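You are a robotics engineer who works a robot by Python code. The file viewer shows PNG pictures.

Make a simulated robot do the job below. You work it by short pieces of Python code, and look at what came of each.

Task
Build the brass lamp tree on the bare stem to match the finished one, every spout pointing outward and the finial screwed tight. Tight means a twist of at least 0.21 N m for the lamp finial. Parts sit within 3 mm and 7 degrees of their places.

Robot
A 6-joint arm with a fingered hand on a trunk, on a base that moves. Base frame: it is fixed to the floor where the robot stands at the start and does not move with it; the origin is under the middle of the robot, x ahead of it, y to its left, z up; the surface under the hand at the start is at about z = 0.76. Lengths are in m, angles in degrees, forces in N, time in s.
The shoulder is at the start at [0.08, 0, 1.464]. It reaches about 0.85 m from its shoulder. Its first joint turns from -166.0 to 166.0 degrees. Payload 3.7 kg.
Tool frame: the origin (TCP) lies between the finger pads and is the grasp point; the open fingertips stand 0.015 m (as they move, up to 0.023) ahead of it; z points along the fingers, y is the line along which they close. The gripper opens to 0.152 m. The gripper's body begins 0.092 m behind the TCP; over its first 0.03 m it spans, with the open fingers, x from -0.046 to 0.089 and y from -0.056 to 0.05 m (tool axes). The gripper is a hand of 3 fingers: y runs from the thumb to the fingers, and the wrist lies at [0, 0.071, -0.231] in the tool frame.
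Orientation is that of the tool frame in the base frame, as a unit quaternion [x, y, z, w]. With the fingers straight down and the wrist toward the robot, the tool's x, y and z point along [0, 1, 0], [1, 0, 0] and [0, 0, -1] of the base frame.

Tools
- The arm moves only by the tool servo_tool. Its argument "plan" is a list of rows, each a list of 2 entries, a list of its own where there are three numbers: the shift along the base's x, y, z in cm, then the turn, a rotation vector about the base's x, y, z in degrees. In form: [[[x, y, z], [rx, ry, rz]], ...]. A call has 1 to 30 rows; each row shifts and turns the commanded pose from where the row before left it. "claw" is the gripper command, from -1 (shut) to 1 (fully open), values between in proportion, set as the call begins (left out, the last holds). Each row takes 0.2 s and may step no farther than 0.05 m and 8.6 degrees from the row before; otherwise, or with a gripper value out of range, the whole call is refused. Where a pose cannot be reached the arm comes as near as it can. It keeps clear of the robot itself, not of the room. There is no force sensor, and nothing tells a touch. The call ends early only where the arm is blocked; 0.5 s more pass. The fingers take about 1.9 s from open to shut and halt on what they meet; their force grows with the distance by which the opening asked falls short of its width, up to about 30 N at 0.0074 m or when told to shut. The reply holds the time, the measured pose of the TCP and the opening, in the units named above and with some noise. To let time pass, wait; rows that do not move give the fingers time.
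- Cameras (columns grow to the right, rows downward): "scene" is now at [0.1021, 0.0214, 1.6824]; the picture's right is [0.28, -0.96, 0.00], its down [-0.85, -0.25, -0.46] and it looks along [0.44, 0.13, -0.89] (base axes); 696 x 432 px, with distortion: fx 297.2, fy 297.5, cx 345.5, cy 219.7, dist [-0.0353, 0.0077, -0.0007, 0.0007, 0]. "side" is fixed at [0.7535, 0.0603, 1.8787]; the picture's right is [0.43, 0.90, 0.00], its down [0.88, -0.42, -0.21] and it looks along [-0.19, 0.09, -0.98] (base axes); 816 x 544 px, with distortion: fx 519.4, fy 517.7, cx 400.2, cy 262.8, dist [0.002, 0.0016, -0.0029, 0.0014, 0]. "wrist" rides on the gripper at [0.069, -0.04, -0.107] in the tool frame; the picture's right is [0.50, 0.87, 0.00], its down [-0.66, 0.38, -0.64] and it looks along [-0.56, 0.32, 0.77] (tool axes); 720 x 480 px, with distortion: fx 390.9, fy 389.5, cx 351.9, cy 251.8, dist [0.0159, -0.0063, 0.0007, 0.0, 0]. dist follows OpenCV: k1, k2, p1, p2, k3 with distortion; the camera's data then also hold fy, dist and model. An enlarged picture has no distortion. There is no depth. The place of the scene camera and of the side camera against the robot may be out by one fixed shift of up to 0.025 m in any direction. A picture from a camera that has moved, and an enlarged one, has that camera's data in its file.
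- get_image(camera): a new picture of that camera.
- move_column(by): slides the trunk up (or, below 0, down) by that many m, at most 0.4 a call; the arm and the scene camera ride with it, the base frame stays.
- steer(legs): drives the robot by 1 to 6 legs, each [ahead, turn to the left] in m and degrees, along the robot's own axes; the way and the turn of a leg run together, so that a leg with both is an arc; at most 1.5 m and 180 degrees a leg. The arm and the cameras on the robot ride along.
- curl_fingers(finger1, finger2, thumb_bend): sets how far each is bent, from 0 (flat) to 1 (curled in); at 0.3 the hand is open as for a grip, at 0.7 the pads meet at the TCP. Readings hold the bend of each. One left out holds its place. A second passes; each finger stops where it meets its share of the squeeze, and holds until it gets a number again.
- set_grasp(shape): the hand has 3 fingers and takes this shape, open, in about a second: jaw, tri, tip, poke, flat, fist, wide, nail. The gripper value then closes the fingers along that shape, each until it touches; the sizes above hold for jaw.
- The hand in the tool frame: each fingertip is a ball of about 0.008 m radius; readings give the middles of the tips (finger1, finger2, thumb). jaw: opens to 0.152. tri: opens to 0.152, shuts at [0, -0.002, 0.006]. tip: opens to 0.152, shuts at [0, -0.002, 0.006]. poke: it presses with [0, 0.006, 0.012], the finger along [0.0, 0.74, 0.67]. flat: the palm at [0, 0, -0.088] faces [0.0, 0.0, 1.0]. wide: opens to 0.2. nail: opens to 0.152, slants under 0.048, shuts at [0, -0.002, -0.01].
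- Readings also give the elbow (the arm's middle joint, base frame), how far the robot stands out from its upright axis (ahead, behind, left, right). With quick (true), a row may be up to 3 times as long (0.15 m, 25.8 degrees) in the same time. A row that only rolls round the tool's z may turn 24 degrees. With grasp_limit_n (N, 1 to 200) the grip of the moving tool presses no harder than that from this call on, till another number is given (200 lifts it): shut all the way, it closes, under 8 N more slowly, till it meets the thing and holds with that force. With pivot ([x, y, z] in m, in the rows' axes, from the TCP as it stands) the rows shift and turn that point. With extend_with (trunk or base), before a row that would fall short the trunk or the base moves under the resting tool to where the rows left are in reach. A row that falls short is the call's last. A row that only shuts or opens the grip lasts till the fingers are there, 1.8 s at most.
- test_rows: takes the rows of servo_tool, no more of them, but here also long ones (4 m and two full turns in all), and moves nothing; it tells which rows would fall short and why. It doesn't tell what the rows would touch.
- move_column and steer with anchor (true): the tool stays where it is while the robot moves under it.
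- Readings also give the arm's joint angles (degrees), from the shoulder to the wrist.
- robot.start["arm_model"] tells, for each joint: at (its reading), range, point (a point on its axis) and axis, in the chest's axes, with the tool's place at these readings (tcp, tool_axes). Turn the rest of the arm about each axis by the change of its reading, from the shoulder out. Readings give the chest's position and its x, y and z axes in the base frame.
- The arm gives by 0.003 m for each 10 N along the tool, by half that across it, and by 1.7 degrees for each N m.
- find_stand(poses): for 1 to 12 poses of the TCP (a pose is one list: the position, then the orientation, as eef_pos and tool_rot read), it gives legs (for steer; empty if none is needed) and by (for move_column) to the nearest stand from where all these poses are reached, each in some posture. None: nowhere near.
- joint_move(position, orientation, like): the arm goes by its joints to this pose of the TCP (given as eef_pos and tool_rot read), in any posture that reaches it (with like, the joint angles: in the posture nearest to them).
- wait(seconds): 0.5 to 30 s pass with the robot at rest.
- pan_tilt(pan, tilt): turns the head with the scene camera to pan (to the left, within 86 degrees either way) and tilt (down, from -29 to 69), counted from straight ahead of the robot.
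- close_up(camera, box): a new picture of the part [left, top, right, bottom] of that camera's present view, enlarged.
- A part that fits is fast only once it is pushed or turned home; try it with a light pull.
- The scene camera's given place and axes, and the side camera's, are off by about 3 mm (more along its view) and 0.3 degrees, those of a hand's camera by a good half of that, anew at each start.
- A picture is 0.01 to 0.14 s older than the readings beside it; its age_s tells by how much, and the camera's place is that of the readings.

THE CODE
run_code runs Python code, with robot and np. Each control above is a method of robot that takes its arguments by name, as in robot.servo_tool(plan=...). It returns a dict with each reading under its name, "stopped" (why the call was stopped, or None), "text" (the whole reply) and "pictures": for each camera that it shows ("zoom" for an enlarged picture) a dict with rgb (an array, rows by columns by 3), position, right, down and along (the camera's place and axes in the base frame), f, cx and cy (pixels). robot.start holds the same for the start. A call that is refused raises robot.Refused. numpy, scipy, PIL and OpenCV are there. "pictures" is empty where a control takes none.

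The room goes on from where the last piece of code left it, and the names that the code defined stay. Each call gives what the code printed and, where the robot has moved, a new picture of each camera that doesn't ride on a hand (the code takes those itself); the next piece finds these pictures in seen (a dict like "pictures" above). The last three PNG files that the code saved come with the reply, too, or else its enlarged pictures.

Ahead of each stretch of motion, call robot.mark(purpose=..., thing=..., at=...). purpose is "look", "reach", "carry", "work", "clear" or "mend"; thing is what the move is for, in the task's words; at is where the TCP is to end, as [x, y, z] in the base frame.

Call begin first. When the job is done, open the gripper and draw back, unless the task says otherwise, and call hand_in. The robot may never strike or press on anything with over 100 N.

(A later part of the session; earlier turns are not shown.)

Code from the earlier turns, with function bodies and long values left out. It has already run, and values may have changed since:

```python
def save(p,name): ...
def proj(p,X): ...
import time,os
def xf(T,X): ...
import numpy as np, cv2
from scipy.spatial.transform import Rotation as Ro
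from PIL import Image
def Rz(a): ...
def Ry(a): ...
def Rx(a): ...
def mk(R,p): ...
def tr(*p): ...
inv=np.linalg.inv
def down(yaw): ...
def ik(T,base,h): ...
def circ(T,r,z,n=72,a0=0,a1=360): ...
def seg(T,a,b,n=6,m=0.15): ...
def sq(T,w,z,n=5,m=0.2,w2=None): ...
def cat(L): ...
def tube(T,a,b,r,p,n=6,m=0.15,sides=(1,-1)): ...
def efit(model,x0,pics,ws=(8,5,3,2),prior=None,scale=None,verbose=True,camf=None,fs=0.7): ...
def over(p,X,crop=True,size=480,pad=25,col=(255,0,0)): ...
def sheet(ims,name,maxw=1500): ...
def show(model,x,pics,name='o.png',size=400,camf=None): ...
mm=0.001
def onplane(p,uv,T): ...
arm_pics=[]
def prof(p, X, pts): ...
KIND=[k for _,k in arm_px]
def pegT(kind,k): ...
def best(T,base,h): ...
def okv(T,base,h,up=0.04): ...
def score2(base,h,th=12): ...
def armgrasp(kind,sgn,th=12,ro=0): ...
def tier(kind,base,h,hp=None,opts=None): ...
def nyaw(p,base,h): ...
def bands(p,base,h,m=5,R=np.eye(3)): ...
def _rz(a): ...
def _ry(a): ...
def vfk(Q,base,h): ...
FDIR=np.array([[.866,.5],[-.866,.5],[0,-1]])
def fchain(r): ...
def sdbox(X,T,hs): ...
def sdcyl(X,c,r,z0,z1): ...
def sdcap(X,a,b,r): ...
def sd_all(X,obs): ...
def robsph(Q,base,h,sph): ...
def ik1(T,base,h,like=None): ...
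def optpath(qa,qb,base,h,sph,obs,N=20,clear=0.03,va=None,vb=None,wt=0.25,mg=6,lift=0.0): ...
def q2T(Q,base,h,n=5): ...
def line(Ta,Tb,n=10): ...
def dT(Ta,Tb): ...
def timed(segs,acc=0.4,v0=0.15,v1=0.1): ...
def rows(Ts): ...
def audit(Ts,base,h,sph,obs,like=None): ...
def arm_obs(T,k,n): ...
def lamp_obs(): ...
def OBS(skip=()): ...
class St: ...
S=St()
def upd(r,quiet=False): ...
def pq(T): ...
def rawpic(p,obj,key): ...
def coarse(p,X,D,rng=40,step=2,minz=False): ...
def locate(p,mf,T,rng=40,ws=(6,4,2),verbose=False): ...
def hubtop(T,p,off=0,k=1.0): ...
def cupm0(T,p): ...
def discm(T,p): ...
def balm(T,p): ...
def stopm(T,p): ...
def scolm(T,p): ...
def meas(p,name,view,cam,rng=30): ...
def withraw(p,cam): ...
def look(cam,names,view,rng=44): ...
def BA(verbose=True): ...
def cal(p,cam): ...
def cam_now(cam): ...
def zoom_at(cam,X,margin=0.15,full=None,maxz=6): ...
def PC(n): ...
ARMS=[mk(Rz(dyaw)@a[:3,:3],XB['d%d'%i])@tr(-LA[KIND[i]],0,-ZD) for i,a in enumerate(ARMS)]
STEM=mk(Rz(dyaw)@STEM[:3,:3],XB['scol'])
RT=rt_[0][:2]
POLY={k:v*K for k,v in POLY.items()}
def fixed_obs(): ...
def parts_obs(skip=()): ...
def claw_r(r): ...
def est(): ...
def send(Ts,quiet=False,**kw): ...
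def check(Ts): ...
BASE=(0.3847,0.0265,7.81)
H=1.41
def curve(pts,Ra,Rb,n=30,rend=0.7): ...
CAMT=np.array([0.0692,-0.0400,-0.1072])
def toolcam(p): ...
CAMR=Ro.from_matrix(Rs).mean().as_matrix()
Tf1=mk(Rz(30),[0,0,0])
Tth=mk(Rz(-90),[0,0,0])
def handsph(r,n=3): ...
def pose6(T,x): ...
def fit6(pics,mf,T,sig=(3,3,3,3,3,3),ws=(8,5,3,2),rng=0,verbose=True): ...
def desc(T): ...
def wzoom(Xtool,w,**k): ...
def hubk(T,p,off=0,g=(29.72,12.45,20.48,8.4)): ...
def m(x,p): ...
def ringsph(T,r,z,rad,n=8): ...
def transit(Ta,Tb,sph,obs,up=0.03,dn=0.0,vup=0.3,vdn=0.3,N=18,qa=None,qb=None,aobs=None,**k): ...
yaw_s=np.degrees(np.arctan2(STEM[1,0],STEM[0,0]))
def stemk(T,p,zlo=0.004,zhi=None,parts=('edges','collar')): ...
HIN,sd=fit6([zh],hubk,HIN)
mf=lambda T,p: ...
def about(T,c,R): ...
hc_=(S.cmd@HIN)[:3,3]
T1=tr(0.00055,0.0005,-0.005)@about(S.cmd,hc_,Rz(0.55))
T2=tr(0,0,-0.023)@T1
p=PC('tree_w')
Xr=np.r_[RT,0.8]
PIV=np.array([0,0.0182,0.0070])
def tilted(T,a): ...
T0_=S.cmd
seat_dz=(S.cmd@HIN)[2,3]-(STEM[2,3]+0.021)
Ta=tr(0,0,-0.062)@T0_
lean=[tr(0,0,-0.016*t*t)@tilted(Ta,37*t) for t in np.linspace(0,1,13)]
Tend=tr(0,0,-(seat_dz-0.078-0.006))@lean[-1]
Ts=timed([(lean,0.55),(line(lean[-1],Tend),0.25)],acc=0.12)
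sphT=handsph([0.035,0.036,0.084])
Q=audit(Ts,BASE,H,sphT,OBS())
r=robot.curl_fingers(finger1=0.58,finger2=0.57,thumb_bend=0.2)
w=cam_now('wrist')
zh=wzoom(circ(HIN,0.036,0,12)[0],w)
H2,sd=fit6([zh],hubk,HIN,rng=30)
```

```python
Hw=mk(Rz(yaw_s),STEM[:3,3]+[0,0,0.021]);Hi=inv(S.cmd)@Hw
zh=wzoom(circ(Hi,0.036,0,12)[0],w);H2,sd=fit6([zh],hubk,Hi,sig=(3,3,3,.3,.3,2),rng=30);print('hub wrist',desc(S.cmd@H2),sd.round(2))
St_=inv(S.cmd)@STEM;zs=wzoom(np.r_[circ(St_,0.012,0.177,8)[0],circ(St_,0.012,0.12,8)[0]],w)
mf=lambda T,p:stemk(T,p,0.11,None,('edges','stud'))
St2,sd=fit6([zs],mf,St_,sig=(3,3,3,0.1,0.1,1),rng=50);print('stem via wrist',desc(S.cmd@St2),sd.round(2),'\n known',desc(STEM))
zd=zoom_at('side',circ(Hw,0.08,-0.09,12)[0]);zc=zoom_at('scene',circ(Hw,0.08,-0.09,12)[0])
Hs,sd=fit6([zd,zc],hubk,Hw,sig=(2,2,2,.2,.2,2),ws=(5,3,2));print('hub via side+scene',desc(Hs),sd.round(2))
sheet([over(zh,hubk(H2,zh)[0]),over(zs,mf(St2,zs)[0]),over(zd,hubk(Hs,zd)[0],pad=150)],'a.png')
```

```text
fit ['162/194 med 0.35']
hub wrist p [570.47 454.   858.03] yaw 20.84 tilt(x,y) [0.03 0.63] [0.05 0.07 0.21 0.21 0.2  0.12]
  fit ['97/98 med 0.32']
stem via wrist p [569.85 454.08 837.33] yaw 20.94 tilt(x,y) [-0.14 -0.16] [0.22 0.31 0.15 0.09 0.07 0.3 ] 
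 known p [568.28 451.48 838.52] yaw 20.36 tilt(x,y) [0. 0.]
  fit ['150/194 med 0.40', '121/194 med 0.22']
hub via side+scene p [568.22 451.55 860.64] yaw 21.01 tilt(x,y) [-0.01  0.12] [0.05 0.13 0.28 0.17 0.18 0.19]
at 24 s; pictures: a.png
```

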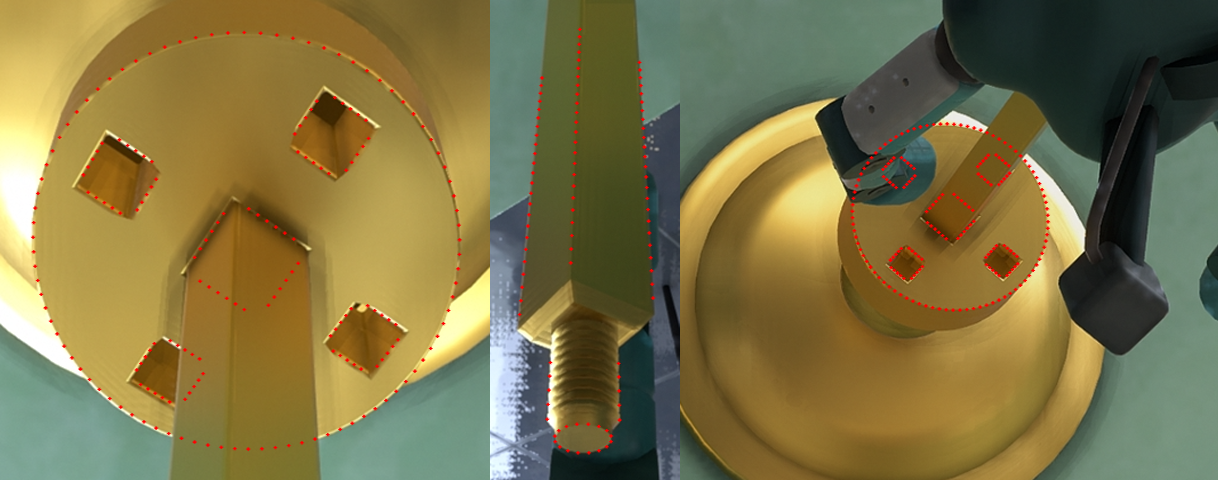

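```python
wt=toolcam(w)
kf=[(onplane(wt,uv,Tf1@tr(0,-0.009,0))*1000).round(1)[[0,2]] for uv in [(489,152),(588,202)]];kt=[(onplane(wt,uv,Tth@tr(0,0.009,0))*1000).round(1)[[0,2]] for uv in [(223,169),(92,196)]]
print(kf,kt)
def chain_from(r,slant,root=np.array([38,-87.]),L1=51,L2=34.5,L3=20.8):
    tip=np.array([r,6.]);d=tip+L3*np.array([np.sin(np.radians(slant)),-np.cos(np.radians(slant))]);v=d-root;D=np.linalg.norm(v);u=v/D
    a=(L1**2-L2**2+D*D)/(2*D);h=np.sqrt(max(L1**2-a*a,0));return np.array([tip,d,root+a*u+h*np.array([u[1],-u[0]]),root])
for r_,k in((33.3,kf),(34.5,kt)): s_=np.degrees(np.arctan2(k[0][0]-r_,6-k[0][1]));print(s_,chain_from(r_,s_).round(1).tolist())
print(chain_from(48.3,36.5).round(1).tolist(),chain_from(48.4,17).round(1).tolist(),chain_from(84,-10).round(1).tolist())
```

```text
[array([48.4, -7.7]), array([ 59.2, -41.2])] [array([ 44.6, -13.8]), array([ 63.1, -42.2])]
47.783020753856626 [[33.3, 6.0], [48.7, -8.0], [59.5, -40.7], [38.0, -87.0]]
27.026174255149655 [[34.5, 6.0], [44.0, -12.5], [61.9, -42.0], [38.0, -87.0]]
[[48.3, 6.0], [60.7, -10.7], [66.5, -44.7], [38.0, -87.0]] [[48.4, 6.0], [54.5, -13.9], [67.9, -45.7], [38.0, -87.0]] [[84.0, 6.0], [80.4, -14.5], [70.2, -47.4], [38.0, -87.0]]
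at 24 s; pictures: none, as the robot has not moved
```

```python
SL_F=([8,15,23,33.3,48.3,84],[61,58,54,47.8,36.5,-10]);SL_T=([8,15,23,34.5,48.4,84],[43,39,34,27,17,-6])
def handsph(r,n=4):
    r=np.broadcast_to(r,3);S_=[]
    for k,(d,ri) in enumerate(zip(FDIR,r)):
        c=chain_from(ri*1000,np.interp(ri*1000,*(SL_T if k==2 else SL_F)))*mm;c[0,0]+=0.003
        for i in range(3):
            for t in np.arange(n if i==1 else 3)/(n if i==1 else 3):
                a=c[i]+(c[i+1]-c[i])*t;S_.append([a[0]*d[0],a[0]*d[1],a[1],(0.0100,0.0108,0.012)[i]])
    for a in range(0,360,45): S_.append([0.032*np.cos(np.radians(a)),0.032*np.sin(np.radians(a)),-0.106,0.018])
    S_+=[[0,0,-0.104,0.016],[0,0,-0.14,0.046],[0,0.035,-0.19,0.045],[0,0.0706,-0.2306,0.05],[0.074,-0.043,-0.116,0.018],[0.05,-0.029,-0.125,0.016]]
    return np.array(S_)
HUBZ=0.0221
STEM=mk(Rz(20.7),STEM[:3,3]);yaw_s=20.7
BUILT=[('hubB','c',STEM[:2,3],0.03,STEM[2,3],STEM[2,3]+HUBZ)]
def seat(kind,k): return STEM@mk(Rz(90*k+(45 if kind=='S' else 0)),[0,0,0])@tr(0.0205,0,HUBZ if kind=='L' else 0.129)
def armgrasp(kind,sgn,th=6,ro=0,x=None):
    x=x or (0.044 if kind=='L' else 0.026);Pp=POLY[kind];zf=lambda a:np.interp(a,Pp[:,0],Pp[:,2])
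    z=(2*zf(x)+zf(x-0.013)+zf(x+0.013))/4
    R=Ry(th)@down(90 if sgn>0 else -90)@Rx(-ro)
    return mk(R,np.array([x,0,z])-R@np.array([0,-0.0045,0.006]))
def clr(T,sph,obs):
    d=sd_all(xf(T,sph[:,:3]),obs)-sph[:,3:4];j=d.min(0).argmin();return round(1000*d.min(),1),obs[j][0]
so=handsph(0.023);sc_=handsph(0.0155)
for i in (1,2,5,7):
    obs=[o for o in OBS() if not o[0].startswith('a%dt'%i)]
    for s in(1,-1):
        print(i,s,[(th,ro,int(best(ARMS[i]@armgrasp('L',s,th,ro),BASE,H)),min(clr(ARMS[i]@armgrasp('L',s,th,ro),so,obs),clr(ARMS[i]@armgrasp('L',s,th,ro),sc_,obs))) for th in(0,6,12) for ro in(0,)].__repr__().replace('np.float64',''))
for k in range(4):
    for s in(1,-1):
        print('seat',k,s,[(th,ro,int(okv(seat('L',k)@armgrasp('L',s,th,ro),BASE,H,0.025)),clr(seat('L',k)@armgrasp('L',s,th,ro),so,lamp_obs())[0]) for th in(0,6,12) for ro in(0,8)].__repr__().replace('np.float64',''),np.round(ik(seat('L',k)@armgrasp('L',s,6,0),BASE,H)[0][:1]))
print(np.round([ik1(ARMS[i]@armgrasp('L',-1),BASE,H) for i in(1,2,5,7)]))
```

```text
1 1 [(0, 0, 11, ((7.4), 'a0d')), (6, 0, 15, ((5.9), 'a0d')), (12, 0, 19, ((4.0), 'a0d'))]
1 -1 [(0, 0, 11, ((-0.6), 'a0d')), (6, 0, 15, ((0.1), 'a0d')), (12, 0, 19, ((1.0), 'a0d'))]
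2 1 [(0, 0, 5, ((-0.5), 'a3d')), (6, 0, 8, ((0.1), 'a3d')), (12, 0, 10, ((0.9), 'a3d'))]
2 -1 [(0, 0, 19, ((7.8), 'a3d')), (6, 0, 24, ((6.3), 'a3d')), (12, 0, 29, ((4.3), 'rack'))]
5 1 [(0, 0, -4, ((-0.5), 'a6d')), (6, 0, -3, ((0.1), 'a6d')), (12, 0, -2, ((0.9), 'a6d'))]
5 -1 [(0, 0, 40, ((-0.8), 'a4d')), (6, 0, 42, ((-0.2), 'a4d')), (12, 0, 41, ((0.7), 'a4d'))]
7 1 [(0, 0, -2, ((7.5), 'a6d')), (6, 0, -2, ((6.0), 'a6d')), (12, 0, -1, ((4.0), 'a6d'))]
7 -1 [(0, 0, 45, ((-0.8), 'a6d')), (6, 0, 44, ((-0.1), 'a6d')), (12, 0, 42, ((0.7), 'a6d'))]
seat 0 1 [(0, 0, -2, (7.0)), (0, 8, -4, (9.0)), (6, 0, -58, (15.7)), (6, 8, -3, (13.8)), (12, 0, -74, (18.3)), (12, 8, -6, (18.1))] []
seat 0 -1 [(0, 0, 36, (8.5)), (0, 8, 33, (9.0)), (6, 0, 34, (16.2)), (6, 8, 31, (13.8)), (12, 0, 32, (18.3)), (12, 8, 29, (18.1))] [[-52.  24.  75.  34. -77. 130.]]
seat 1 1 [(0, 0, 29, (7.0)), (0, 8, 28, (9.0)), (6, 0, 27, (15.7)), (6, 8, 26, (13.8)), (12, 0, 22, (18.3)), (12, 8, 14, (18.1))] [[ -82.   31.   61.  -39.  -83. -112.]]
seat 1 -1 [(0, 0, 0, (8.5)), (0, 8, 3, (9.0)), (6, 0, -61, (16.2)), (6, 8, 1, (13.8)), (12, 0, -80, (18.3)), (12, 8, -62, (18.1))] []
seat 2 1 [(0, 0, 23, (7.0)), (0, 8, 19, (9.0)), (6, 0, 22, (15.7)), (6, 8, 19, (13.8)), (12, 0, 21, (18.3)), (12, 8, 17, (18.1))] [[-74.   3. 104.  15. -69. 148.]]
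seat 2 -1 [(0, 0, -20, (8.5)), (0, 8, -18, (9.0)), (6, 0, -20, (16.2)), (6, 8, -17, (13.8)), (12, 0, -19, (18.3)), (12, 8, -16, (18.1))] [[ -83.   28.   68.  -23. -130.  -27.]]
seat 3 1 [(0, 0, -15, (7.0)), (0, 8, -13, (9.0)), (6, 0, -14, (15.7)), (6, 8, -11, (13.8)), (12, 0, -13, (18.3)), (12, 8, -9, (18.1))] [[ -52.   20.   81.   35. -125.   52.]]
seat 3 -1 [(0, 0, 25, (8.5)), (0, 8, 22, (9.0)), (6, 0, 30, (16.2)), (6, 8, 26, (13.8)), (12, 0, 34, (18.3)), (12, 8, 31, (18.1))] [[ -70.    3.  105.  -30.  -80. -123.]]
[[ -18.  -16.  106.  -39. -100.  -70.]
 [  -5.  -18.  107.  -40.  -91.  -79.]
 [  34.  -13.  104.  -34.  -68. -111.]
 [  50.   -4.   95.  -26.  -60. -127.]]
at 24 s; pictures: none, as the robot has not moved
```

```python
so=handsph(0.022)
for i,s in((7,-1),(5,-1),(2,1)):
    obs=[o for o in OBS() if not o[0].startswith('a%dt'%i)]
    for th in(0,8,15):
        print(i,s,th,[(int(x*1000),)+min(clr(tr(0,0,dz)@ARMS[i]@armgrasp('L',s,th,0,x),sp,obs) for sp,dz in((so,0),(sc_,0),(so,0.005),(so,0.01),(so,0.02))) for x in(0.036,0.040,0.044,0.048,0.052,0.056)].__repr__().replace('np.float64',''))
    for ro in(8,15):print('  roll',ro,[(int(x*1000),)+min(clr(tr(0,0,dz)@ARMS[i]@armgrasp('L',s,8,ro,x),sp,obs) for sp,dz in((so,0),(sc_,0),(so,0.005),(so,0.01),(so,0.02))) for x in(0.036,0.040,0.044,0.048,0.052,0.056)].__repr__().replace('np.float64',''))
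```

```text
7 -1 0 [(36, (-1.8), 'a6d'), (40, (-1.6), 'a6d'), (44, (-0.6), 'a6d'), (48, (0.9), 'a6d'), (52, (3.0), 'a6d'), (56, (4.6), 'rack')]
7 -1 8 [(36, (-2.6), 'a6d'), (40, (-1.5), 'a6d'), (44, (-0.2), 'a6d'), (48, (1.6), 'a6d'), (52, (3.0), 'rack'), (56, (1.6), 'rack')]
7 -1 15 [(36, (-2.6), 'a6d'), (40, (-1.2), 'a6d'), (44, (0.1), 'a6d'), (48, (1.8), 'rack'), (52, (0.4), 'rack'), (56, (-1.0), 'rack')]
  roll 8 [(36, (0.1), 'a6d'), (40, (0.6), 'a6d'), (44, (1.8), 'a6d'), (48, (3.5), 'a6d'), (52, (3.2), 'rack'), (56, (1.8), 'rack')]
  roll 15 [(36, (2.2), 'a6d'), (40, (2.7), 'a6d'), (44, (3.5), 'rack'), (48, (2.1), 'rack'), (52, (0.8), 'rack'), (56, (-0.6), 'rack')]
5 -1 0 [(36, (-1.9), 'a4d'), (40, (-1.6), 'a4d'), (44, (-0.7), 'a4d'), (48, (0.9), 'a4d'), (52, (1.1), 'a6d'), (56, (-2.2), 'a6d')]
5 -1 8 [(36, (-2.6), 'a4d'), (40, (-1.5), 'a4d'), (44, (-0.2), 'a4d'), (48, (1.5), 'a4d'), (52, (-1.0), 'a6d'), (56, (-3.9), 'a6d')]
5 -1 15 [(36, (-2.6), 'a4d'), (40, (-1.3), 'a4d'), (44, (0.0), 'a4d'), (48, (0.2), 'a6d'), (52, (-3.2), 'a6p'), (56, (-6.7), 'a6p')]
  roll 8 [(36, (0.0), 'a4d'), (40, (0.6), 'a4d'), (44, (1.7), 'a4d'), (48, (-1.0), 'a6d'), (52, (-4.9), 'a6d'), (56, (-8.5), 'a6d')]
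  roll 15 [(36, (2.1), 'a4d'), (40, (2.6), 'a4d'), (44, (1.7), 'a6d'), (48, (-2.4), 'a6d'), (52, (-6.5), 'a6d'), (56, (-9.2), 'a6d')]
2 1 0 [(36, (-1.5), 'a3d'), (40, (-1.3), 'a3d'), (44, (-0.4), 'a3d'), (48, (1.2), 'a3d'), (52, (3.2), 'a3d'), (56, (4.8), 'rack')]
2 1 8 [(36, (-2.2), 'a3d'), (40, (-1.2), 'a3d'), (44, (0.1), 'a3d'), (48, (1.8), 'a3d'), (52, (3.2), 'rack'), (56, (1.8), 'rack')]
2 1 15 [(36, (-2.3), 'a3d'), (40, (-0.9), 'a3d'), (44, (0.3), 'a3d'), (48, (2.0), 'rack'), (52, (0.6), 'rack'), (56, (-0.8), 'rack')]
  roll 8 [(36, (0.5), 'a3d'), (40, (0.9), 'a3d'), (44, (2.0), 'a3d'), (48, (2.6), 'a1t1'), (52, (2.6), 'a1t1'), (56, (2.0), 'rack')]
  roll 15 [(36, (-2.3), 'a1t1'), (40, (-1.5), 'a1t1'), (44, (-1.2), 'a1t1'), (48, (-1.2), 'a1t1'), (52, (-1.2), 'a1t1'), (56, (-1.2), 'a1t1')]
at 24 s; pictures: none, as the robot has not moved
```

```python
GA=armgrasp('L',-1,9,7,0.045);ia=7
Tg=ARMS[ia]@GA;Th=tr(0,0,0.028)@Tg
sph=np.r_[handsph(0.022),handsph([0.03,0.03,0.06])[20:30]]
Ts=transit(S.cmd,Th,sph,OBS(),up=0.065,dn=0.01,vup=0.6,vdn=0.4);
print(np.array([T[:3,3] for T in Ts[::2]]).round(3).tolist())
if check(Ts).startswith('every'):
    robot.mark(purpose='reach',thing='long arm',at=pq(Tg)[0])
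    r=send(Ts,claw=claw_r(0.022));print(r['fingertips'])
    w=cam_now('wrist');save(w,'a.png')
```

```text
rows 23 margin 6 q4min 100 q2min -8 maxdq 10 tilt 11 zmax 1.055 {'stem': '5@2', 'stud': '9@3', 'a6d': '11@23', 'a6p': '12@23', 'a7t1': '16@23'}
[[0.569, 0.45, 0.952], [0.569, 0.45, 0.99], [0.578, 0.438, 1.046], [0.623, 0.364, 1.051], [0.662, 0.285, 1.034], [0.691, 0.202, 1.015], [0.71, 0.121, 0.996], [0.719, 0.044, 0.979], [0.719, -0.036, 0.96], [0.712, -0.12, 0.934], [0.699, -0.197, 0.892], [0.694, -0.219, 0.848]]
test: every row is in reach
t=29.6 stop: None pos [0.6945, -0.2182, 0.8375] q [56.5, -1.7, 100.2, -13.9, -67.6, -138.5] h 1.4105 w 0.0286 bend [0.63, 0.63, 0.63] r [22.0, 22.5, 22.0] z [6.0, 6.1, 5.6]
   meas-cmd mm [0.7 0.6 0.4] deg [0.26 0.13 0.24]
[[0.0192, 0.0107, 0.006], [-0.0193, 0.0115, 0.0061], [0.0008, -0.022, 0.0056]]
at 30 s; pictures: scene, side, a.png
```

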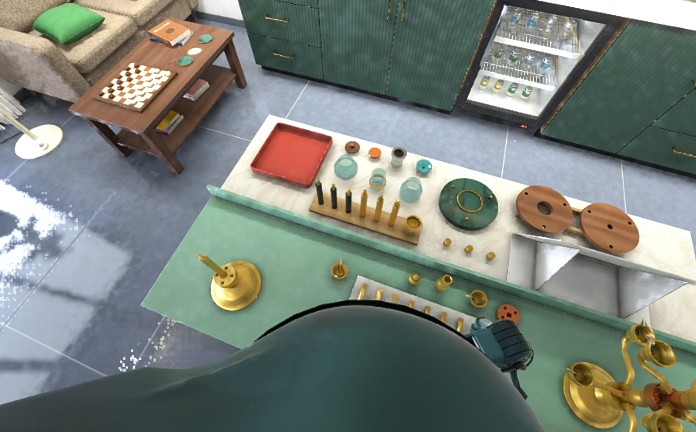

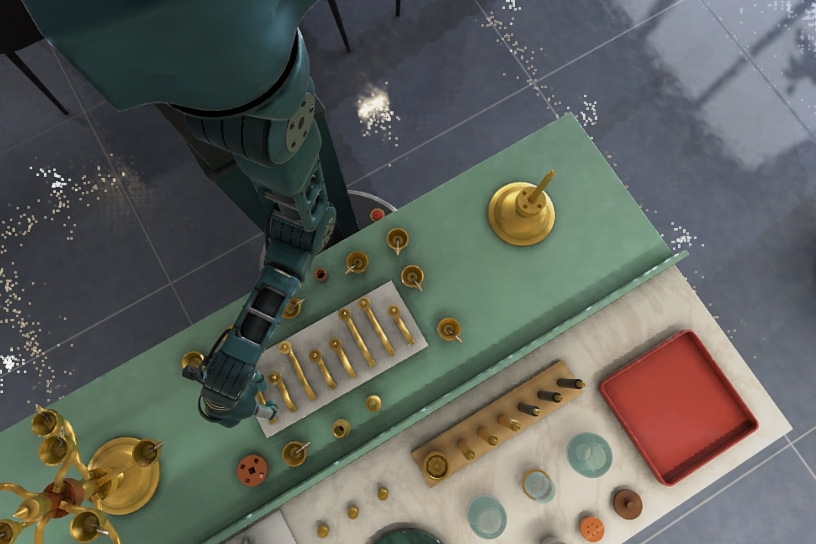

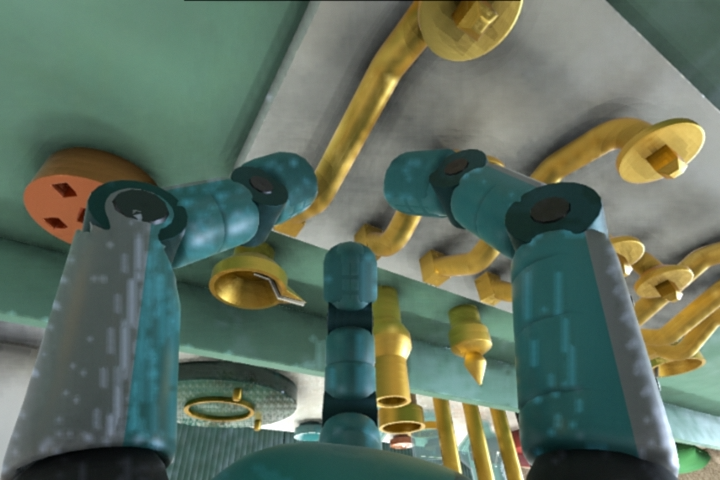

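```python
Ti=inv(S.cmd)
def zpart(T,pts,w): return wzoom(xf(T,np.array(pts)*mm),w)
za=zpart(Ti@ARMS[5],[[100,14,33],[130,-14,33],[130,14,45],[100,-14,10]],w)
zb=zpart(Ti@ARMS[5],[[-8,8,0],[-8,-8,18],[35,8,30],[35,-8,10]],w)
zc=zpart(Ti@ARMS[7],[[70,14,0],[128,-14,33],[128,14,45],[70,-14,10]],w)
zd=zpart(Ti@ARMS[7],[[-8,8,0],[-8,-8,18],[70,8,10],[70,-8,0]],w)
sheet([p['rgb'] for p in(za,zb,zc,zd)],'a.png')
im=w['rgb'].copy();wt=toolcam(w)
for s_ in handsph(S.rt)[:30]:
    u=proj(wt,s_[:3])[0];d=np.linalg.norm(s_[:3]-CAMT);cv2.circle(im,(int(u[0]),int(u[1])),int(390*s_[3]/((s_[:3]-CAMT)@CAMR[2])),(255,0,0),1)
Image.fromarray(im).save('b.png')
```

```text
at 30 s; pictures: a.png, b.png
```

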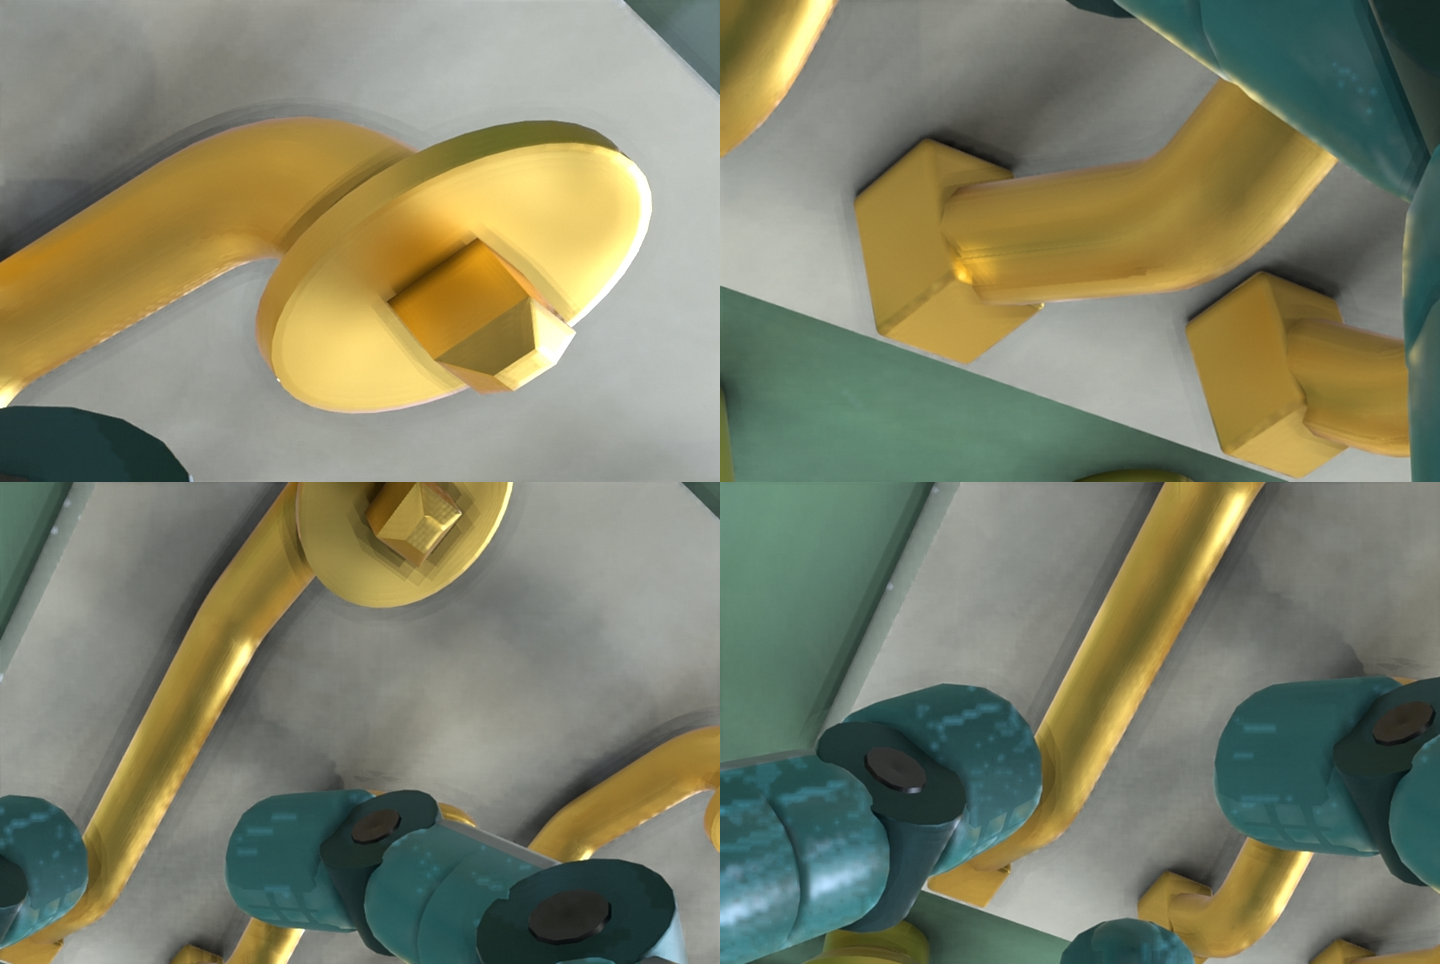

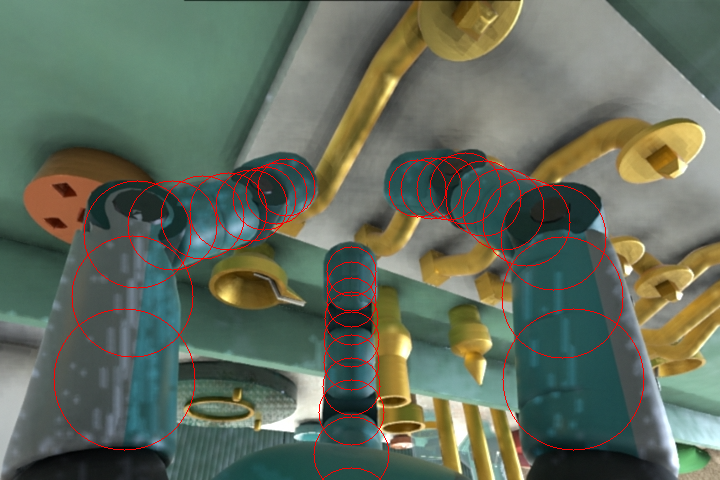

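```python
lib5=r'''
def boxedges(T,w0,z0,w1,z1,n=5,top=True,bot=True,m=0.18):
    c=np.array([(1,1),(-1,1),(-1,-1),(1,-1)])/2;L=[seg(T,(a*w0,b*w0,z0),(a*w1,b*w1,z1),n,m) for a,b in c]
    if top: L.append(sq(T,w1,z1,n if w1>0.005 else 2,m if w1>0.005 else 0.3))
    if bot: L.append(sq(T,w0,z0,n,m))
    return L
AKEYS='L zd rd td wb hb rt z0 x1 z1 x2 z2 x3 z3 wp h1 wp2 h2'.split()
def armf(T,p,g,tenon=None):
    L_,zd,rd,td,wb,hb,rt,z0,x1,z1,x2,z2,x3,z3,wp,h1,wp2,h2=np.array(g)*mm;Td=T@tr(L_,0,zd)
    L=boxedges(T,wb,0,wb,hb,7)
    A=np.array([0,0,z0]);B=np.array([x1,0,z1]);C=np.array([x2,0,z2]);D=np.array([x3,0,z3])
    lg=g[0]>100
    L+=[tube(T,A+0.25*(B-A),A+0.8*(B-A),rt,p,10 if lg else 5,0),tube(T,B,C,rt,p,24 if lg else 14,0.12 if lg else 0.2)]
    if lg: L+=[tube(T,C+0.2*(D-C),C+0.65*(D-C),rt,p,6,0)]
    L+=[circ(Td,rd-0.0001,0,64),circ(Td,rd,-td,48)]+boxedges(Td,wp,0,wp,h1,3,bot=True)+boxedges(Td,wp,h1,wp2,h2,3,bot=False)
    if tenon is not None:
        a,l1,b,l2=np.array(tenon)*mm;L+=boxedges(T,a,-0.001,a,-l1,7,bot=False)+boxedges(T,a,-l1,b,-l2,3,bot=False)
    return cat(L)
def armsolid(T,g,tenon=None):
    L_,zd,rd,td,wb,hb,rt,z0,x1,z1,x2,z2,x3,z3,wp,h1,wp2,h2=np.array(g)*mm;Ti=inv(T)
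    pts=np.array([[0.003,0,z0+0.003*(z1-z0)/x1],[x1,0,z1],[x2,0,z2],[x3,0,z3],[L_,0,zd-0.012],[L_,0,zd-0.007]]);I=np.eye(4)
    def f(X):
        Y=X@Ti[:3,:3].T+Ti[:3,3];Z=Y-[L_,0,zd];hw=np.interp(Z[...,2],[0,h1,h2],[wp/2,wp/2,wp2/2])
        d=[sdbox(Y,tr(0,0,hb/2),np.array([wb/2,wb/2,hb/2])),sdcyl(Y,(L_,0),rd,zd-td,zd),np.maximum(np.abs(Z[...,:2]).max(-1)-hw,np.maximum(Z[...,2]-h2,-Z[...,2]))]
        d+=[sdcap(Y,pts[i],pts[i+1],rt) for i in range(5)]
        if tenon is not None:
            a,l1,b,l2=np.array(tenon)*mm;hw=np.interp(-Y[...,2],[0,l1,l2],[a/2,a/2,b/2]);d.append(np.maximum(np.abs(Y[...,:2]).max(-1)-hw,np.maximum(-Y[...,2]-l2,Y[...,2])))
        return np.min(d,0)
    return f
def sphsolid(sph,infl=0.002):
    return lambda X:(np.linalg.norm(X[...,None,:]-sph[:,:3],axis=-1)-sph[:,3]-infl).min(-1)
def obsolid(obs): return lambda X:sd_all(X,obs).min(-1)
_ST=np.r_[np.arange(0.6,6,0.6),np.arange(6,130,2.0)]*0.001
def visible(p,X,solids,tol=-0.00025):
    d=p['position']-X;n=np.linalg.norm(d,axis=1,keepdims=True);Y=X[:,None]+np.minimum(_ST[None,:],n-0.03)[...,None]*(d/n)[:,None]
    ok=np.ones(len(X),bool)
    for f in solids: ok&=f(Y).min(1)>tol
    u=proj(p,X);H,W=p['rgb'].shape[:2]
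    return ok&(u[:,0]>-30)&(u[:,0]<W+30)&(u[:,1]>-30)&(u[:,1]<H+30)
def masked(mf,T,pics,solids):
    key='_m%d'%np.random.randint(1e9)
    for p in pics: p[key]=visible(p,mf(T,p)[0],solids)
    def f(T,p):
        X,D=mf(T,p);return X[p[key]],D[p[key]]
    return f
def incam(p,T):
    """the picture with its camera moved by T"""
    q={k:v for k,v in p.items()};q['position']=xf(T,p['position'])[0]
    for k in('right','down','along'): q[k]=T[:3,:3]@np.array(p[k])
    return q
'''
open('lib5.py','w').write(lib5); exec(lib5)
GL=np.array([114.8,33,12.95,2.5,11.9,16.7,5.9,9.5,29,23.9,82,5.6,106,10.2,8,5.5,3.3,10.3]);GS=GL.copy();GS[[0,8,9,10,11,12,13]]=[70.3,18.7,23.1,49.8,5.6,63.5,9.5]
GG={'L':GL,'S':GS}
def recal(p):
    q=dict(p['raw']);q.update({k:p[k] for k in('f','cx','cy','rgb')});return cal(q,p['cam'])
pics=[]
hs=handsph(S.rt);hs[:,:3]=xf(S.cmd,hs[:,:3])
zs0=zpart(Ti@ARMS[6],[[-8,8,0],[-8,-8,18],[30,8,30],[30,-8,10]],w)
for p,i in((za,5),(zb,5),(zb,4),(zc,7),(zd,7),(zs0,6)):
    q=incam(p,S.cmd);q['obj']=i;q['view']=0;q['hand']=True;pics.append(q)
for p in arm_pics:
    if p['obj'] in(0,1,4,5,6,7) and not(p['cam']=='wrist' and p['obj']>1):
        q=recal(p);q['obj']=p['obj'];q['view']={'side':1,'scene':2,'wrist':3}[p['cam']];pics.append(q)
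for n,i in(('arm0_w',0),('blk_w',1),('dsc_w',1)):
    q=PC(n);q['obj']=i;q['view']=3;pics.append(q)
def sol(p): return [armsolid(ARMS[j],GG[KIND[j]]) for j in range(max(0,p['obj']-1),min(8,p['obj']+2))]+([sphsolid(hs)] if p.get('hand') else [])
for p in pics: p['_m']=visible(p,armf(ARMS[p['obj']],p,GG[KIND[p['obj']]])[0],sol(p))
for p in pics[:4]:
    X,D=armf(ARMS[p['obj']],p,GG[KIND[p['obj']]]);print((coarse(p,X[p['_m']],D[p['_m']],40)*1000).round(1))
sheet([over(p,armf(ARMS[p['obj']],p,GG[KIND[p['obj']]])[0][p['_m']],size=330,crop=False) for p in pics[:6]],'a.png')
```

```text
[ 1.9 -2.3  0.2]
[ 1.2 -2.4 -0.5]
[ 1.7 -1.8  0.4]
[ 1.5 -1.2  0.7]
at 30 s; pictures: a.png
```

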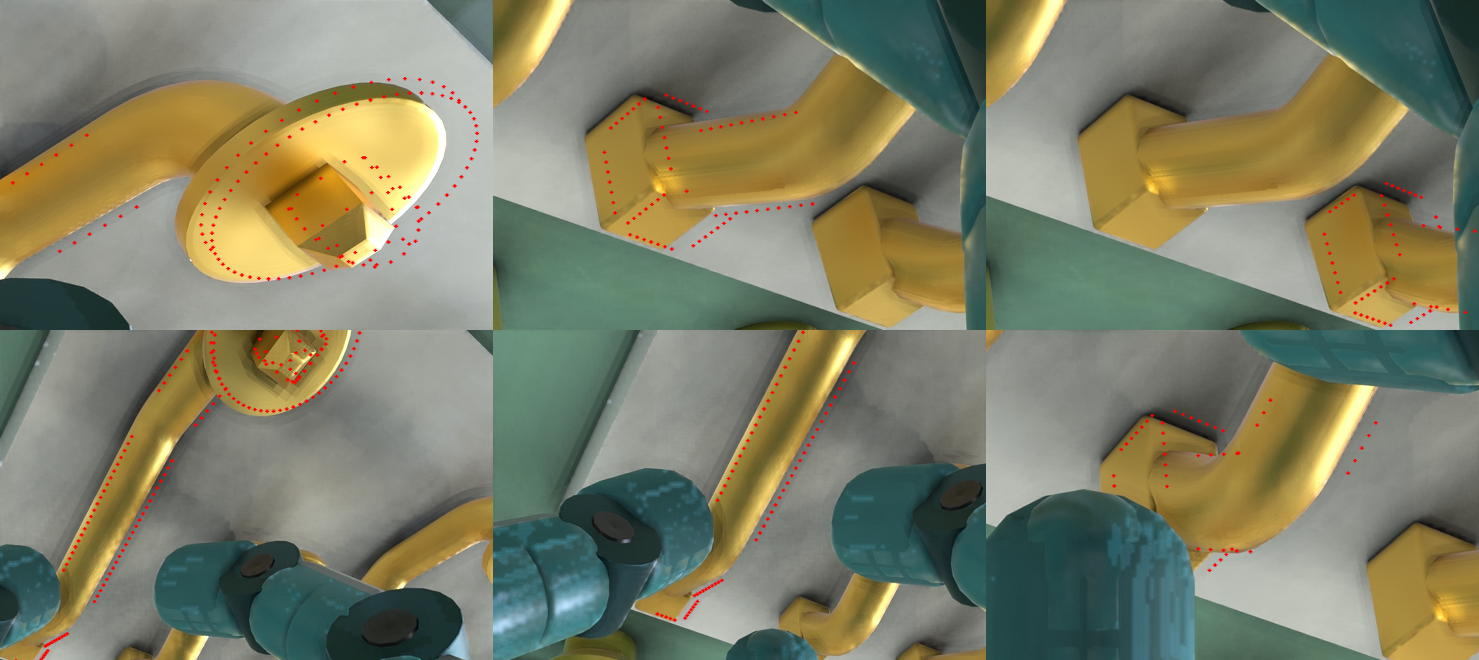

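```python
aidx=[0,1,4,5,6,7];Tc=S.cmd.copy()
def G_of(x,k):
    g=x[:18].copy()
    if k=='S': g[[0,7,8,9,10,11]]=x[18:24];g[12:14]=GS[12:14]
    return g
def Tarm(x,i):
    a=x[24+5*aidx.index(i):][:5];return ARMS[i]@mk(Rz(a[3])@Ry(a[4]),a[:3]*mm)
def camf(x,p):
    v=x[54+6*p['view']:][:6];c=np.array(p['position'])
    return incam(p,tr(v[:3]*mm)@about(np.eye(4),c,Ro.from_rotvec(v[3:],degrees=True).as_matrix()))
def m(x,p):
    X,D=armf(Tarm(x,p['obj']),p,G_of(x,KIND[p['obj']]));return X[p['_m']],D[p['_m']]
x0=np.r_[GL,GS[[0,7,8,9,10,11]],np.zeros(30),[-1.6,2.0,0,0,0,0],np.zeros(18)]
sig=np.r_[[1,1,.1,1,.3,1,.3,1.5,2,1,2,1,.01,1,.5,1,1,1],[1,1.5,2,1,2,1],[.7,.7,.7,.4,1]*6,[2,2,2,.25,.25,.25],[.3,.3,.3,.01,.01,.01]*3]
t=time.time();x,sd=efit(m,x0,pics,ws=(10,6,3),prior=sig,camf=camf);print(time.time()-t)
print({k:(round(a,2),round(b,2)) for k,a,b in zip(AKEYS,x.tolist(),sd.tolist())},x[18:24].round(2),x[24:54].reshape(-1,5).round(2),x[54:].reshape(-1,6).round(2),sep='\n');xarm=x
show(m,x,pics[:6]+pics[-3:],'a.png',size=330,camf=camf)
```

```text
fit ['136/142 med 0.35', '57/70 med 0.46', '43/57 med 0.36', '151/172 med 0.18', '68/69 med 0.36', '33/46 med 0.29', '246/258 med 0.46', '216/223 med 0.41', '307/310 med 0.47', '258/265 med 0.31', '277/278 med 0.26', '237/244 med 0.35', '216/218 med 0.32', '281/286 med 0.25', '251/256 med 0.34', '234/240 med 0.30', '215/217 med 0.36', '282/282 med 0.36', '256/259 med 0.33', '214/223 med 0.50', '112/117 med 0.54', '164/176 med 0.27']
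297.3669533729553
{'L': (114.97, 0.06), 'zd': (33.62, 0.13), 'rd': (13.0, 0.01), 'td': (2.87, 0.03), 'wb': (11.29, 0.03), 'hb': (16.96, 0.05), 'rt': (5.9, 0.01), 'z0': (8.04, 0.1), 'x1': (28.73, 0.15), 'z1': (23.6, 0.09), 'x2': (82.72, 0.26), 'z2': (5.62, 0.13), 'x3': (106.0, 0.01), 'z3': (10.62, 0.18), 'wp': (7.0, 0.02), 'h1': (7.18, 0.04), 'wp2': (3.01, 0.04), 'h2': (10.02, 0.04)}
[70.18  8.14 18.5  23.28 50.33  5.84]
[[-0.4  -0.1   0.19  0.15  1.18]
 [-0.23  0.31  0.34 -0.19  0.43]
 [-0.36  0.01  0.15  0.04  0.92]
 [-0.21  0.59 -0.09 -0.15  0.25]
 [-0.43  0.05  0.35  0.04  1.12]
 [-0.14  0.55  0.22 -0.2   0.17]]
[[-1.03  0.03  1.21  0.05  0.25  0.3 ]
 [-0.03 -0.13 -0.17 -0.    0.   -0.  ]
 [-0.07  0.16 -0.04  0.    0.    0.  ]
 [-0.25  0.25 -0.03  0.    0.    0.  ]]
at 30 s; pictures: a.png
```

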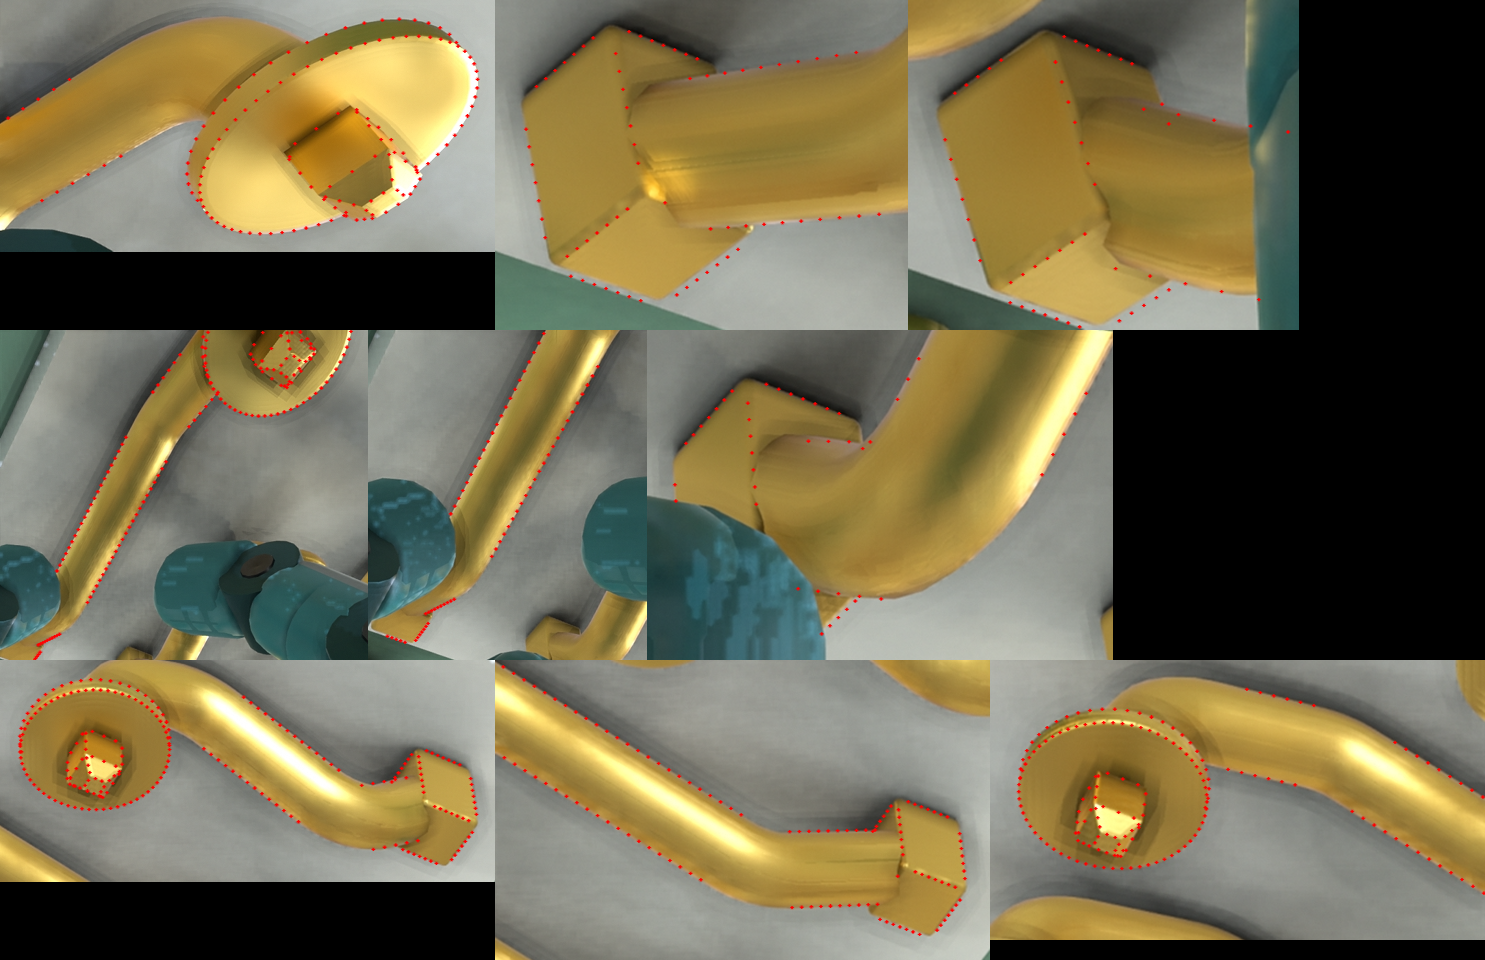

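```python
GL=G_of(xarm,'L');GS=G_of(xarm,'S');GG={'L':GL,'S':GS}
def blockedges(T,bx,by,hb,n=7,m=0.18):
    c=np.array([(1,1),(-1,1),(-1,-1),(1,-1)])/2
    return [seg(T,(a*bx,b*by,0),(a*bx,b*by,hb),n,m) for a,b in c]+[sq(T,bx,hb,n,m,by),sq(T,bx,0,n,m,by)]
bp=[camf(xarm,p) for p in pics if p['view'] in(0,3) and p['_m'][:84].sum()>20]
for p in bp: p['_T']=Tarm(xarm,p['obj'])
def m(x,p):
    X,D=cat(blockedges(p['_T']@tr(x[3]*mm,0,x[4]*mm),*(x[:3]*mm)));return X[p['_m'][:84]],D[p['_m'][:84]]
x,sd=efit(m,[10.5,11.8,17,0,0],bp,ws=(8,5,3),prior=[1,1,1,1,1]);print(x,sd);show(m,x,bp,'a.png',size=260)
```

```text
fit ['44/50 med 0.29', '42/47 med 0.20', '23/29 med 0.64', '46/49 med 0.76', '47/49 med 0.30', '45/49 med 0.75', '46/49 med 0.26']
[11.3115 10.7044 17.0273 -0.2205 -0.2899] [0.0403 0.0517 0.0455 0.0274 0.0417]
at 30 s; pictures: a.png
```

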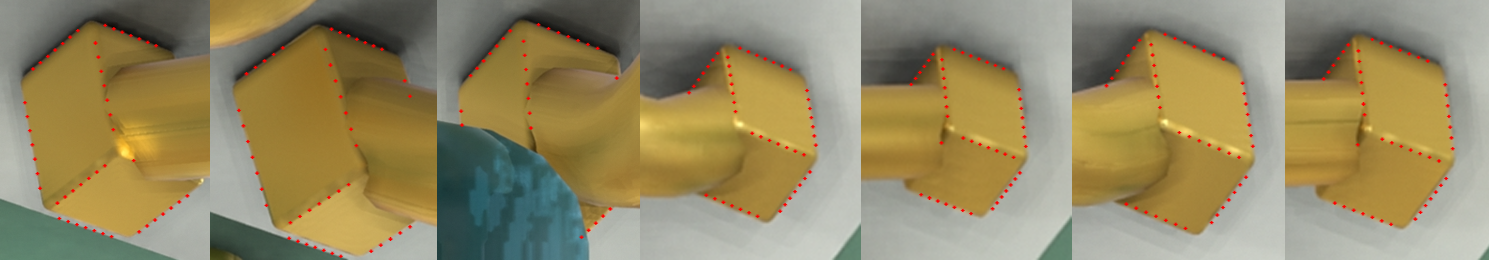

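```python
CAMT=np.array([0.0703,-0.0390,-0.1077])
for i in range(8):
    if i in aidx: ARMS[i]=Tarm(xarm,i)
    else: ARMS[i]=ARMS[i]@mk(Ry(0.3 if KIND[i]=='L' else 1.05),[-0.0003,0.0003,0.0002])
LA={'L':GL[0]*mm,'S':GS[0]*mm};ZD=GL[1]*mm
POLY={k:np.array([[0,0,g[7]],[g[8],0,g[9]],[g[10],0,g[11]],[g[12],0,g[13]],[g[0],0,22]])*mm for k,g in GG.items()}
TEN=None
def handsolid(): 
    h_=handsph(S.rt);t=h_[[0,10,20]].copy();t[:,2]+=0.002
    return sphsolid(np.r_[h_,t],0.0015)
def fit_arm(T,kind,w,sig=(3,3,3,3,3,3),rng=40,others=(),tenon=None,name='a.png',ws=(10,6,3,2)):
    g=GG[kind];L_=g[0]
    zs=[zpart(T,[[-9,9,-18],[-9,-9,20],[-9,9,20],[-9,-9,-18],[L_*0.55,9,20],[L_*0.55,-9,0]],w),zpart(T,[[L_*0.45,9,0],[L_*0.45,-9,20],[L_+15,15,33],[L_+15,-15,33],[L_-15,15,45],[L_-15,-15,45]],w)]
    mf0=lambda T,p:armf(T,p,g,tenon);sol_=lambda T:[armsolid(T,g,tenon),handsolid()]+list(others)
    if rng:
        wt=toolcam(w);mf=masked(mf0,T,[wt],sol_(T));T=tr(coarse(wt,*mf(T,wt),rng=rng//3,step=1))@T
    for it in range(2):
        mf=masked(mf0,T,zs,sol_(T));T,sd=fit6(zs,mf,T,sig=sig,ws=ws if it==0 else (4,2),verbose=it==1)
    S.ims=[over(p,mf(T,p)[0],size=360) for p in zs if len(mf(T,p)[0])]
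    if name: sheet(S.ims,name)
    S.zs=zs;return T,sd
Ain,sd=fit_arm(inv(S.cmd)@ARMS[ia],'L',w,sig=(2,2,1.5,.3,.3,.5))
print('arm',desc(S.cmd@Ain),sd.round(2),'\nmap',desc(ARMS[ia]))
Tg=S.cmd@Ain@GA;print(dT(S.cmd,Tg))
```

```text
fit ['65/69 med 0.46', '161/182 med 0.22']
arm p [ 740.96 -219.91  784.36] yaw -176.59 tilt(x,y) [-0.53  0.01] [0.13 0.06 0.11 0.12 0.11 0.07] 
map p [ 740.15 -219.9   784.5 ] yaw -176.23 tilt(x,y) [-0.17 -0.01]
(array([ 0.0008, -0.0001, -0.0284]), array([-0.0032, -0.5307, -0.5542]))
at 30 s; pictures: a.png
```

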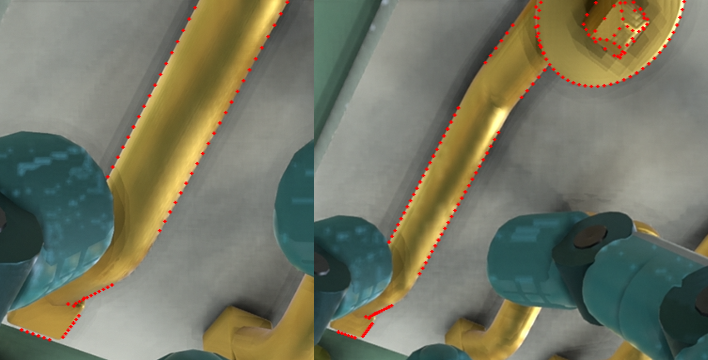

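```python
def glide(Tb,v=0.3,acc=0.12,v0=0.1,v1=0.06,**kw): return send(timed([(line(S.cmd,Tb),v)],acc=acc,v0=v0,v1=v1),**kw)
def grip(claw,**kw): return send([S.cmd,S.cmd],claw=claw,**kw)
glide(Tg)
w=cam_now('wrist');A1,sd=fit_arm(inv(S.cmd)@ARMS[ia],'L',w,sig=(2,2,1.5,.5,.5,.5),name=None);print('before',desc(S.cmd@A1))
r=grip(-1,grasp_limit_n=20);print(r['fingertips'])
w=cam_now('wrist');save(w,'b.png');Ain,sd=fit_arm(A1,'L',w);print('after',desc(S.cmd@Ain),sd.round(2))
```

```text
t=30.7 stop: None pos [0.6932, -0.2185, 0.8084] q [56.6, -1.7, 93.9, -14.9, -61.2, -135.7] h 1.4105 w 0.0286 bend [0.63, 0.63, 0.63] r [22.0, 22.5, 22.0] z [6.0, 6.1, 5.6]
   meas-cmd mm [-1.4  0.4 -0.3] deg [ 0.12  0.13 -0.06]
  fit ['98/117 med 0.57', '234/266 med 0.30']
before p [ 741.31 -219.38  782.59] yaw -176.43 tilt(x,y) [-0.48  0.03]
t=31.8 stop: None pos [0.6934, -0.2185, 0.8085] q [56.6, -1.8, 94.0, -14.9, -61.2, -135.7] h 1.4105 w 0.0149 bend [0.66, 0.68, 0.65] r [16.7, 12.1, 17.6] z [6.1, 6.2, 6.0]
   meas-cmd mm [-1.2  0.4 -0.2] deg [ 0.01  0.13 -0.07]
[[0.0144, 0.0085, 0.0061], [-0.0106, 0.0058, 0.0062], [-0.0005, -0.0176, 0.006]]
  fit ['73/89 med 0.46', '207/237 med 0.28']
after p [ 741.34 -219.86  784.79] yaw -176.60 tilt(x,y) [-0.47 -2.74] [0.06 0.04 0.06 0.11 0.05 0.04]
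at 32 s; pictures: scene, side, b.png, a.png
```

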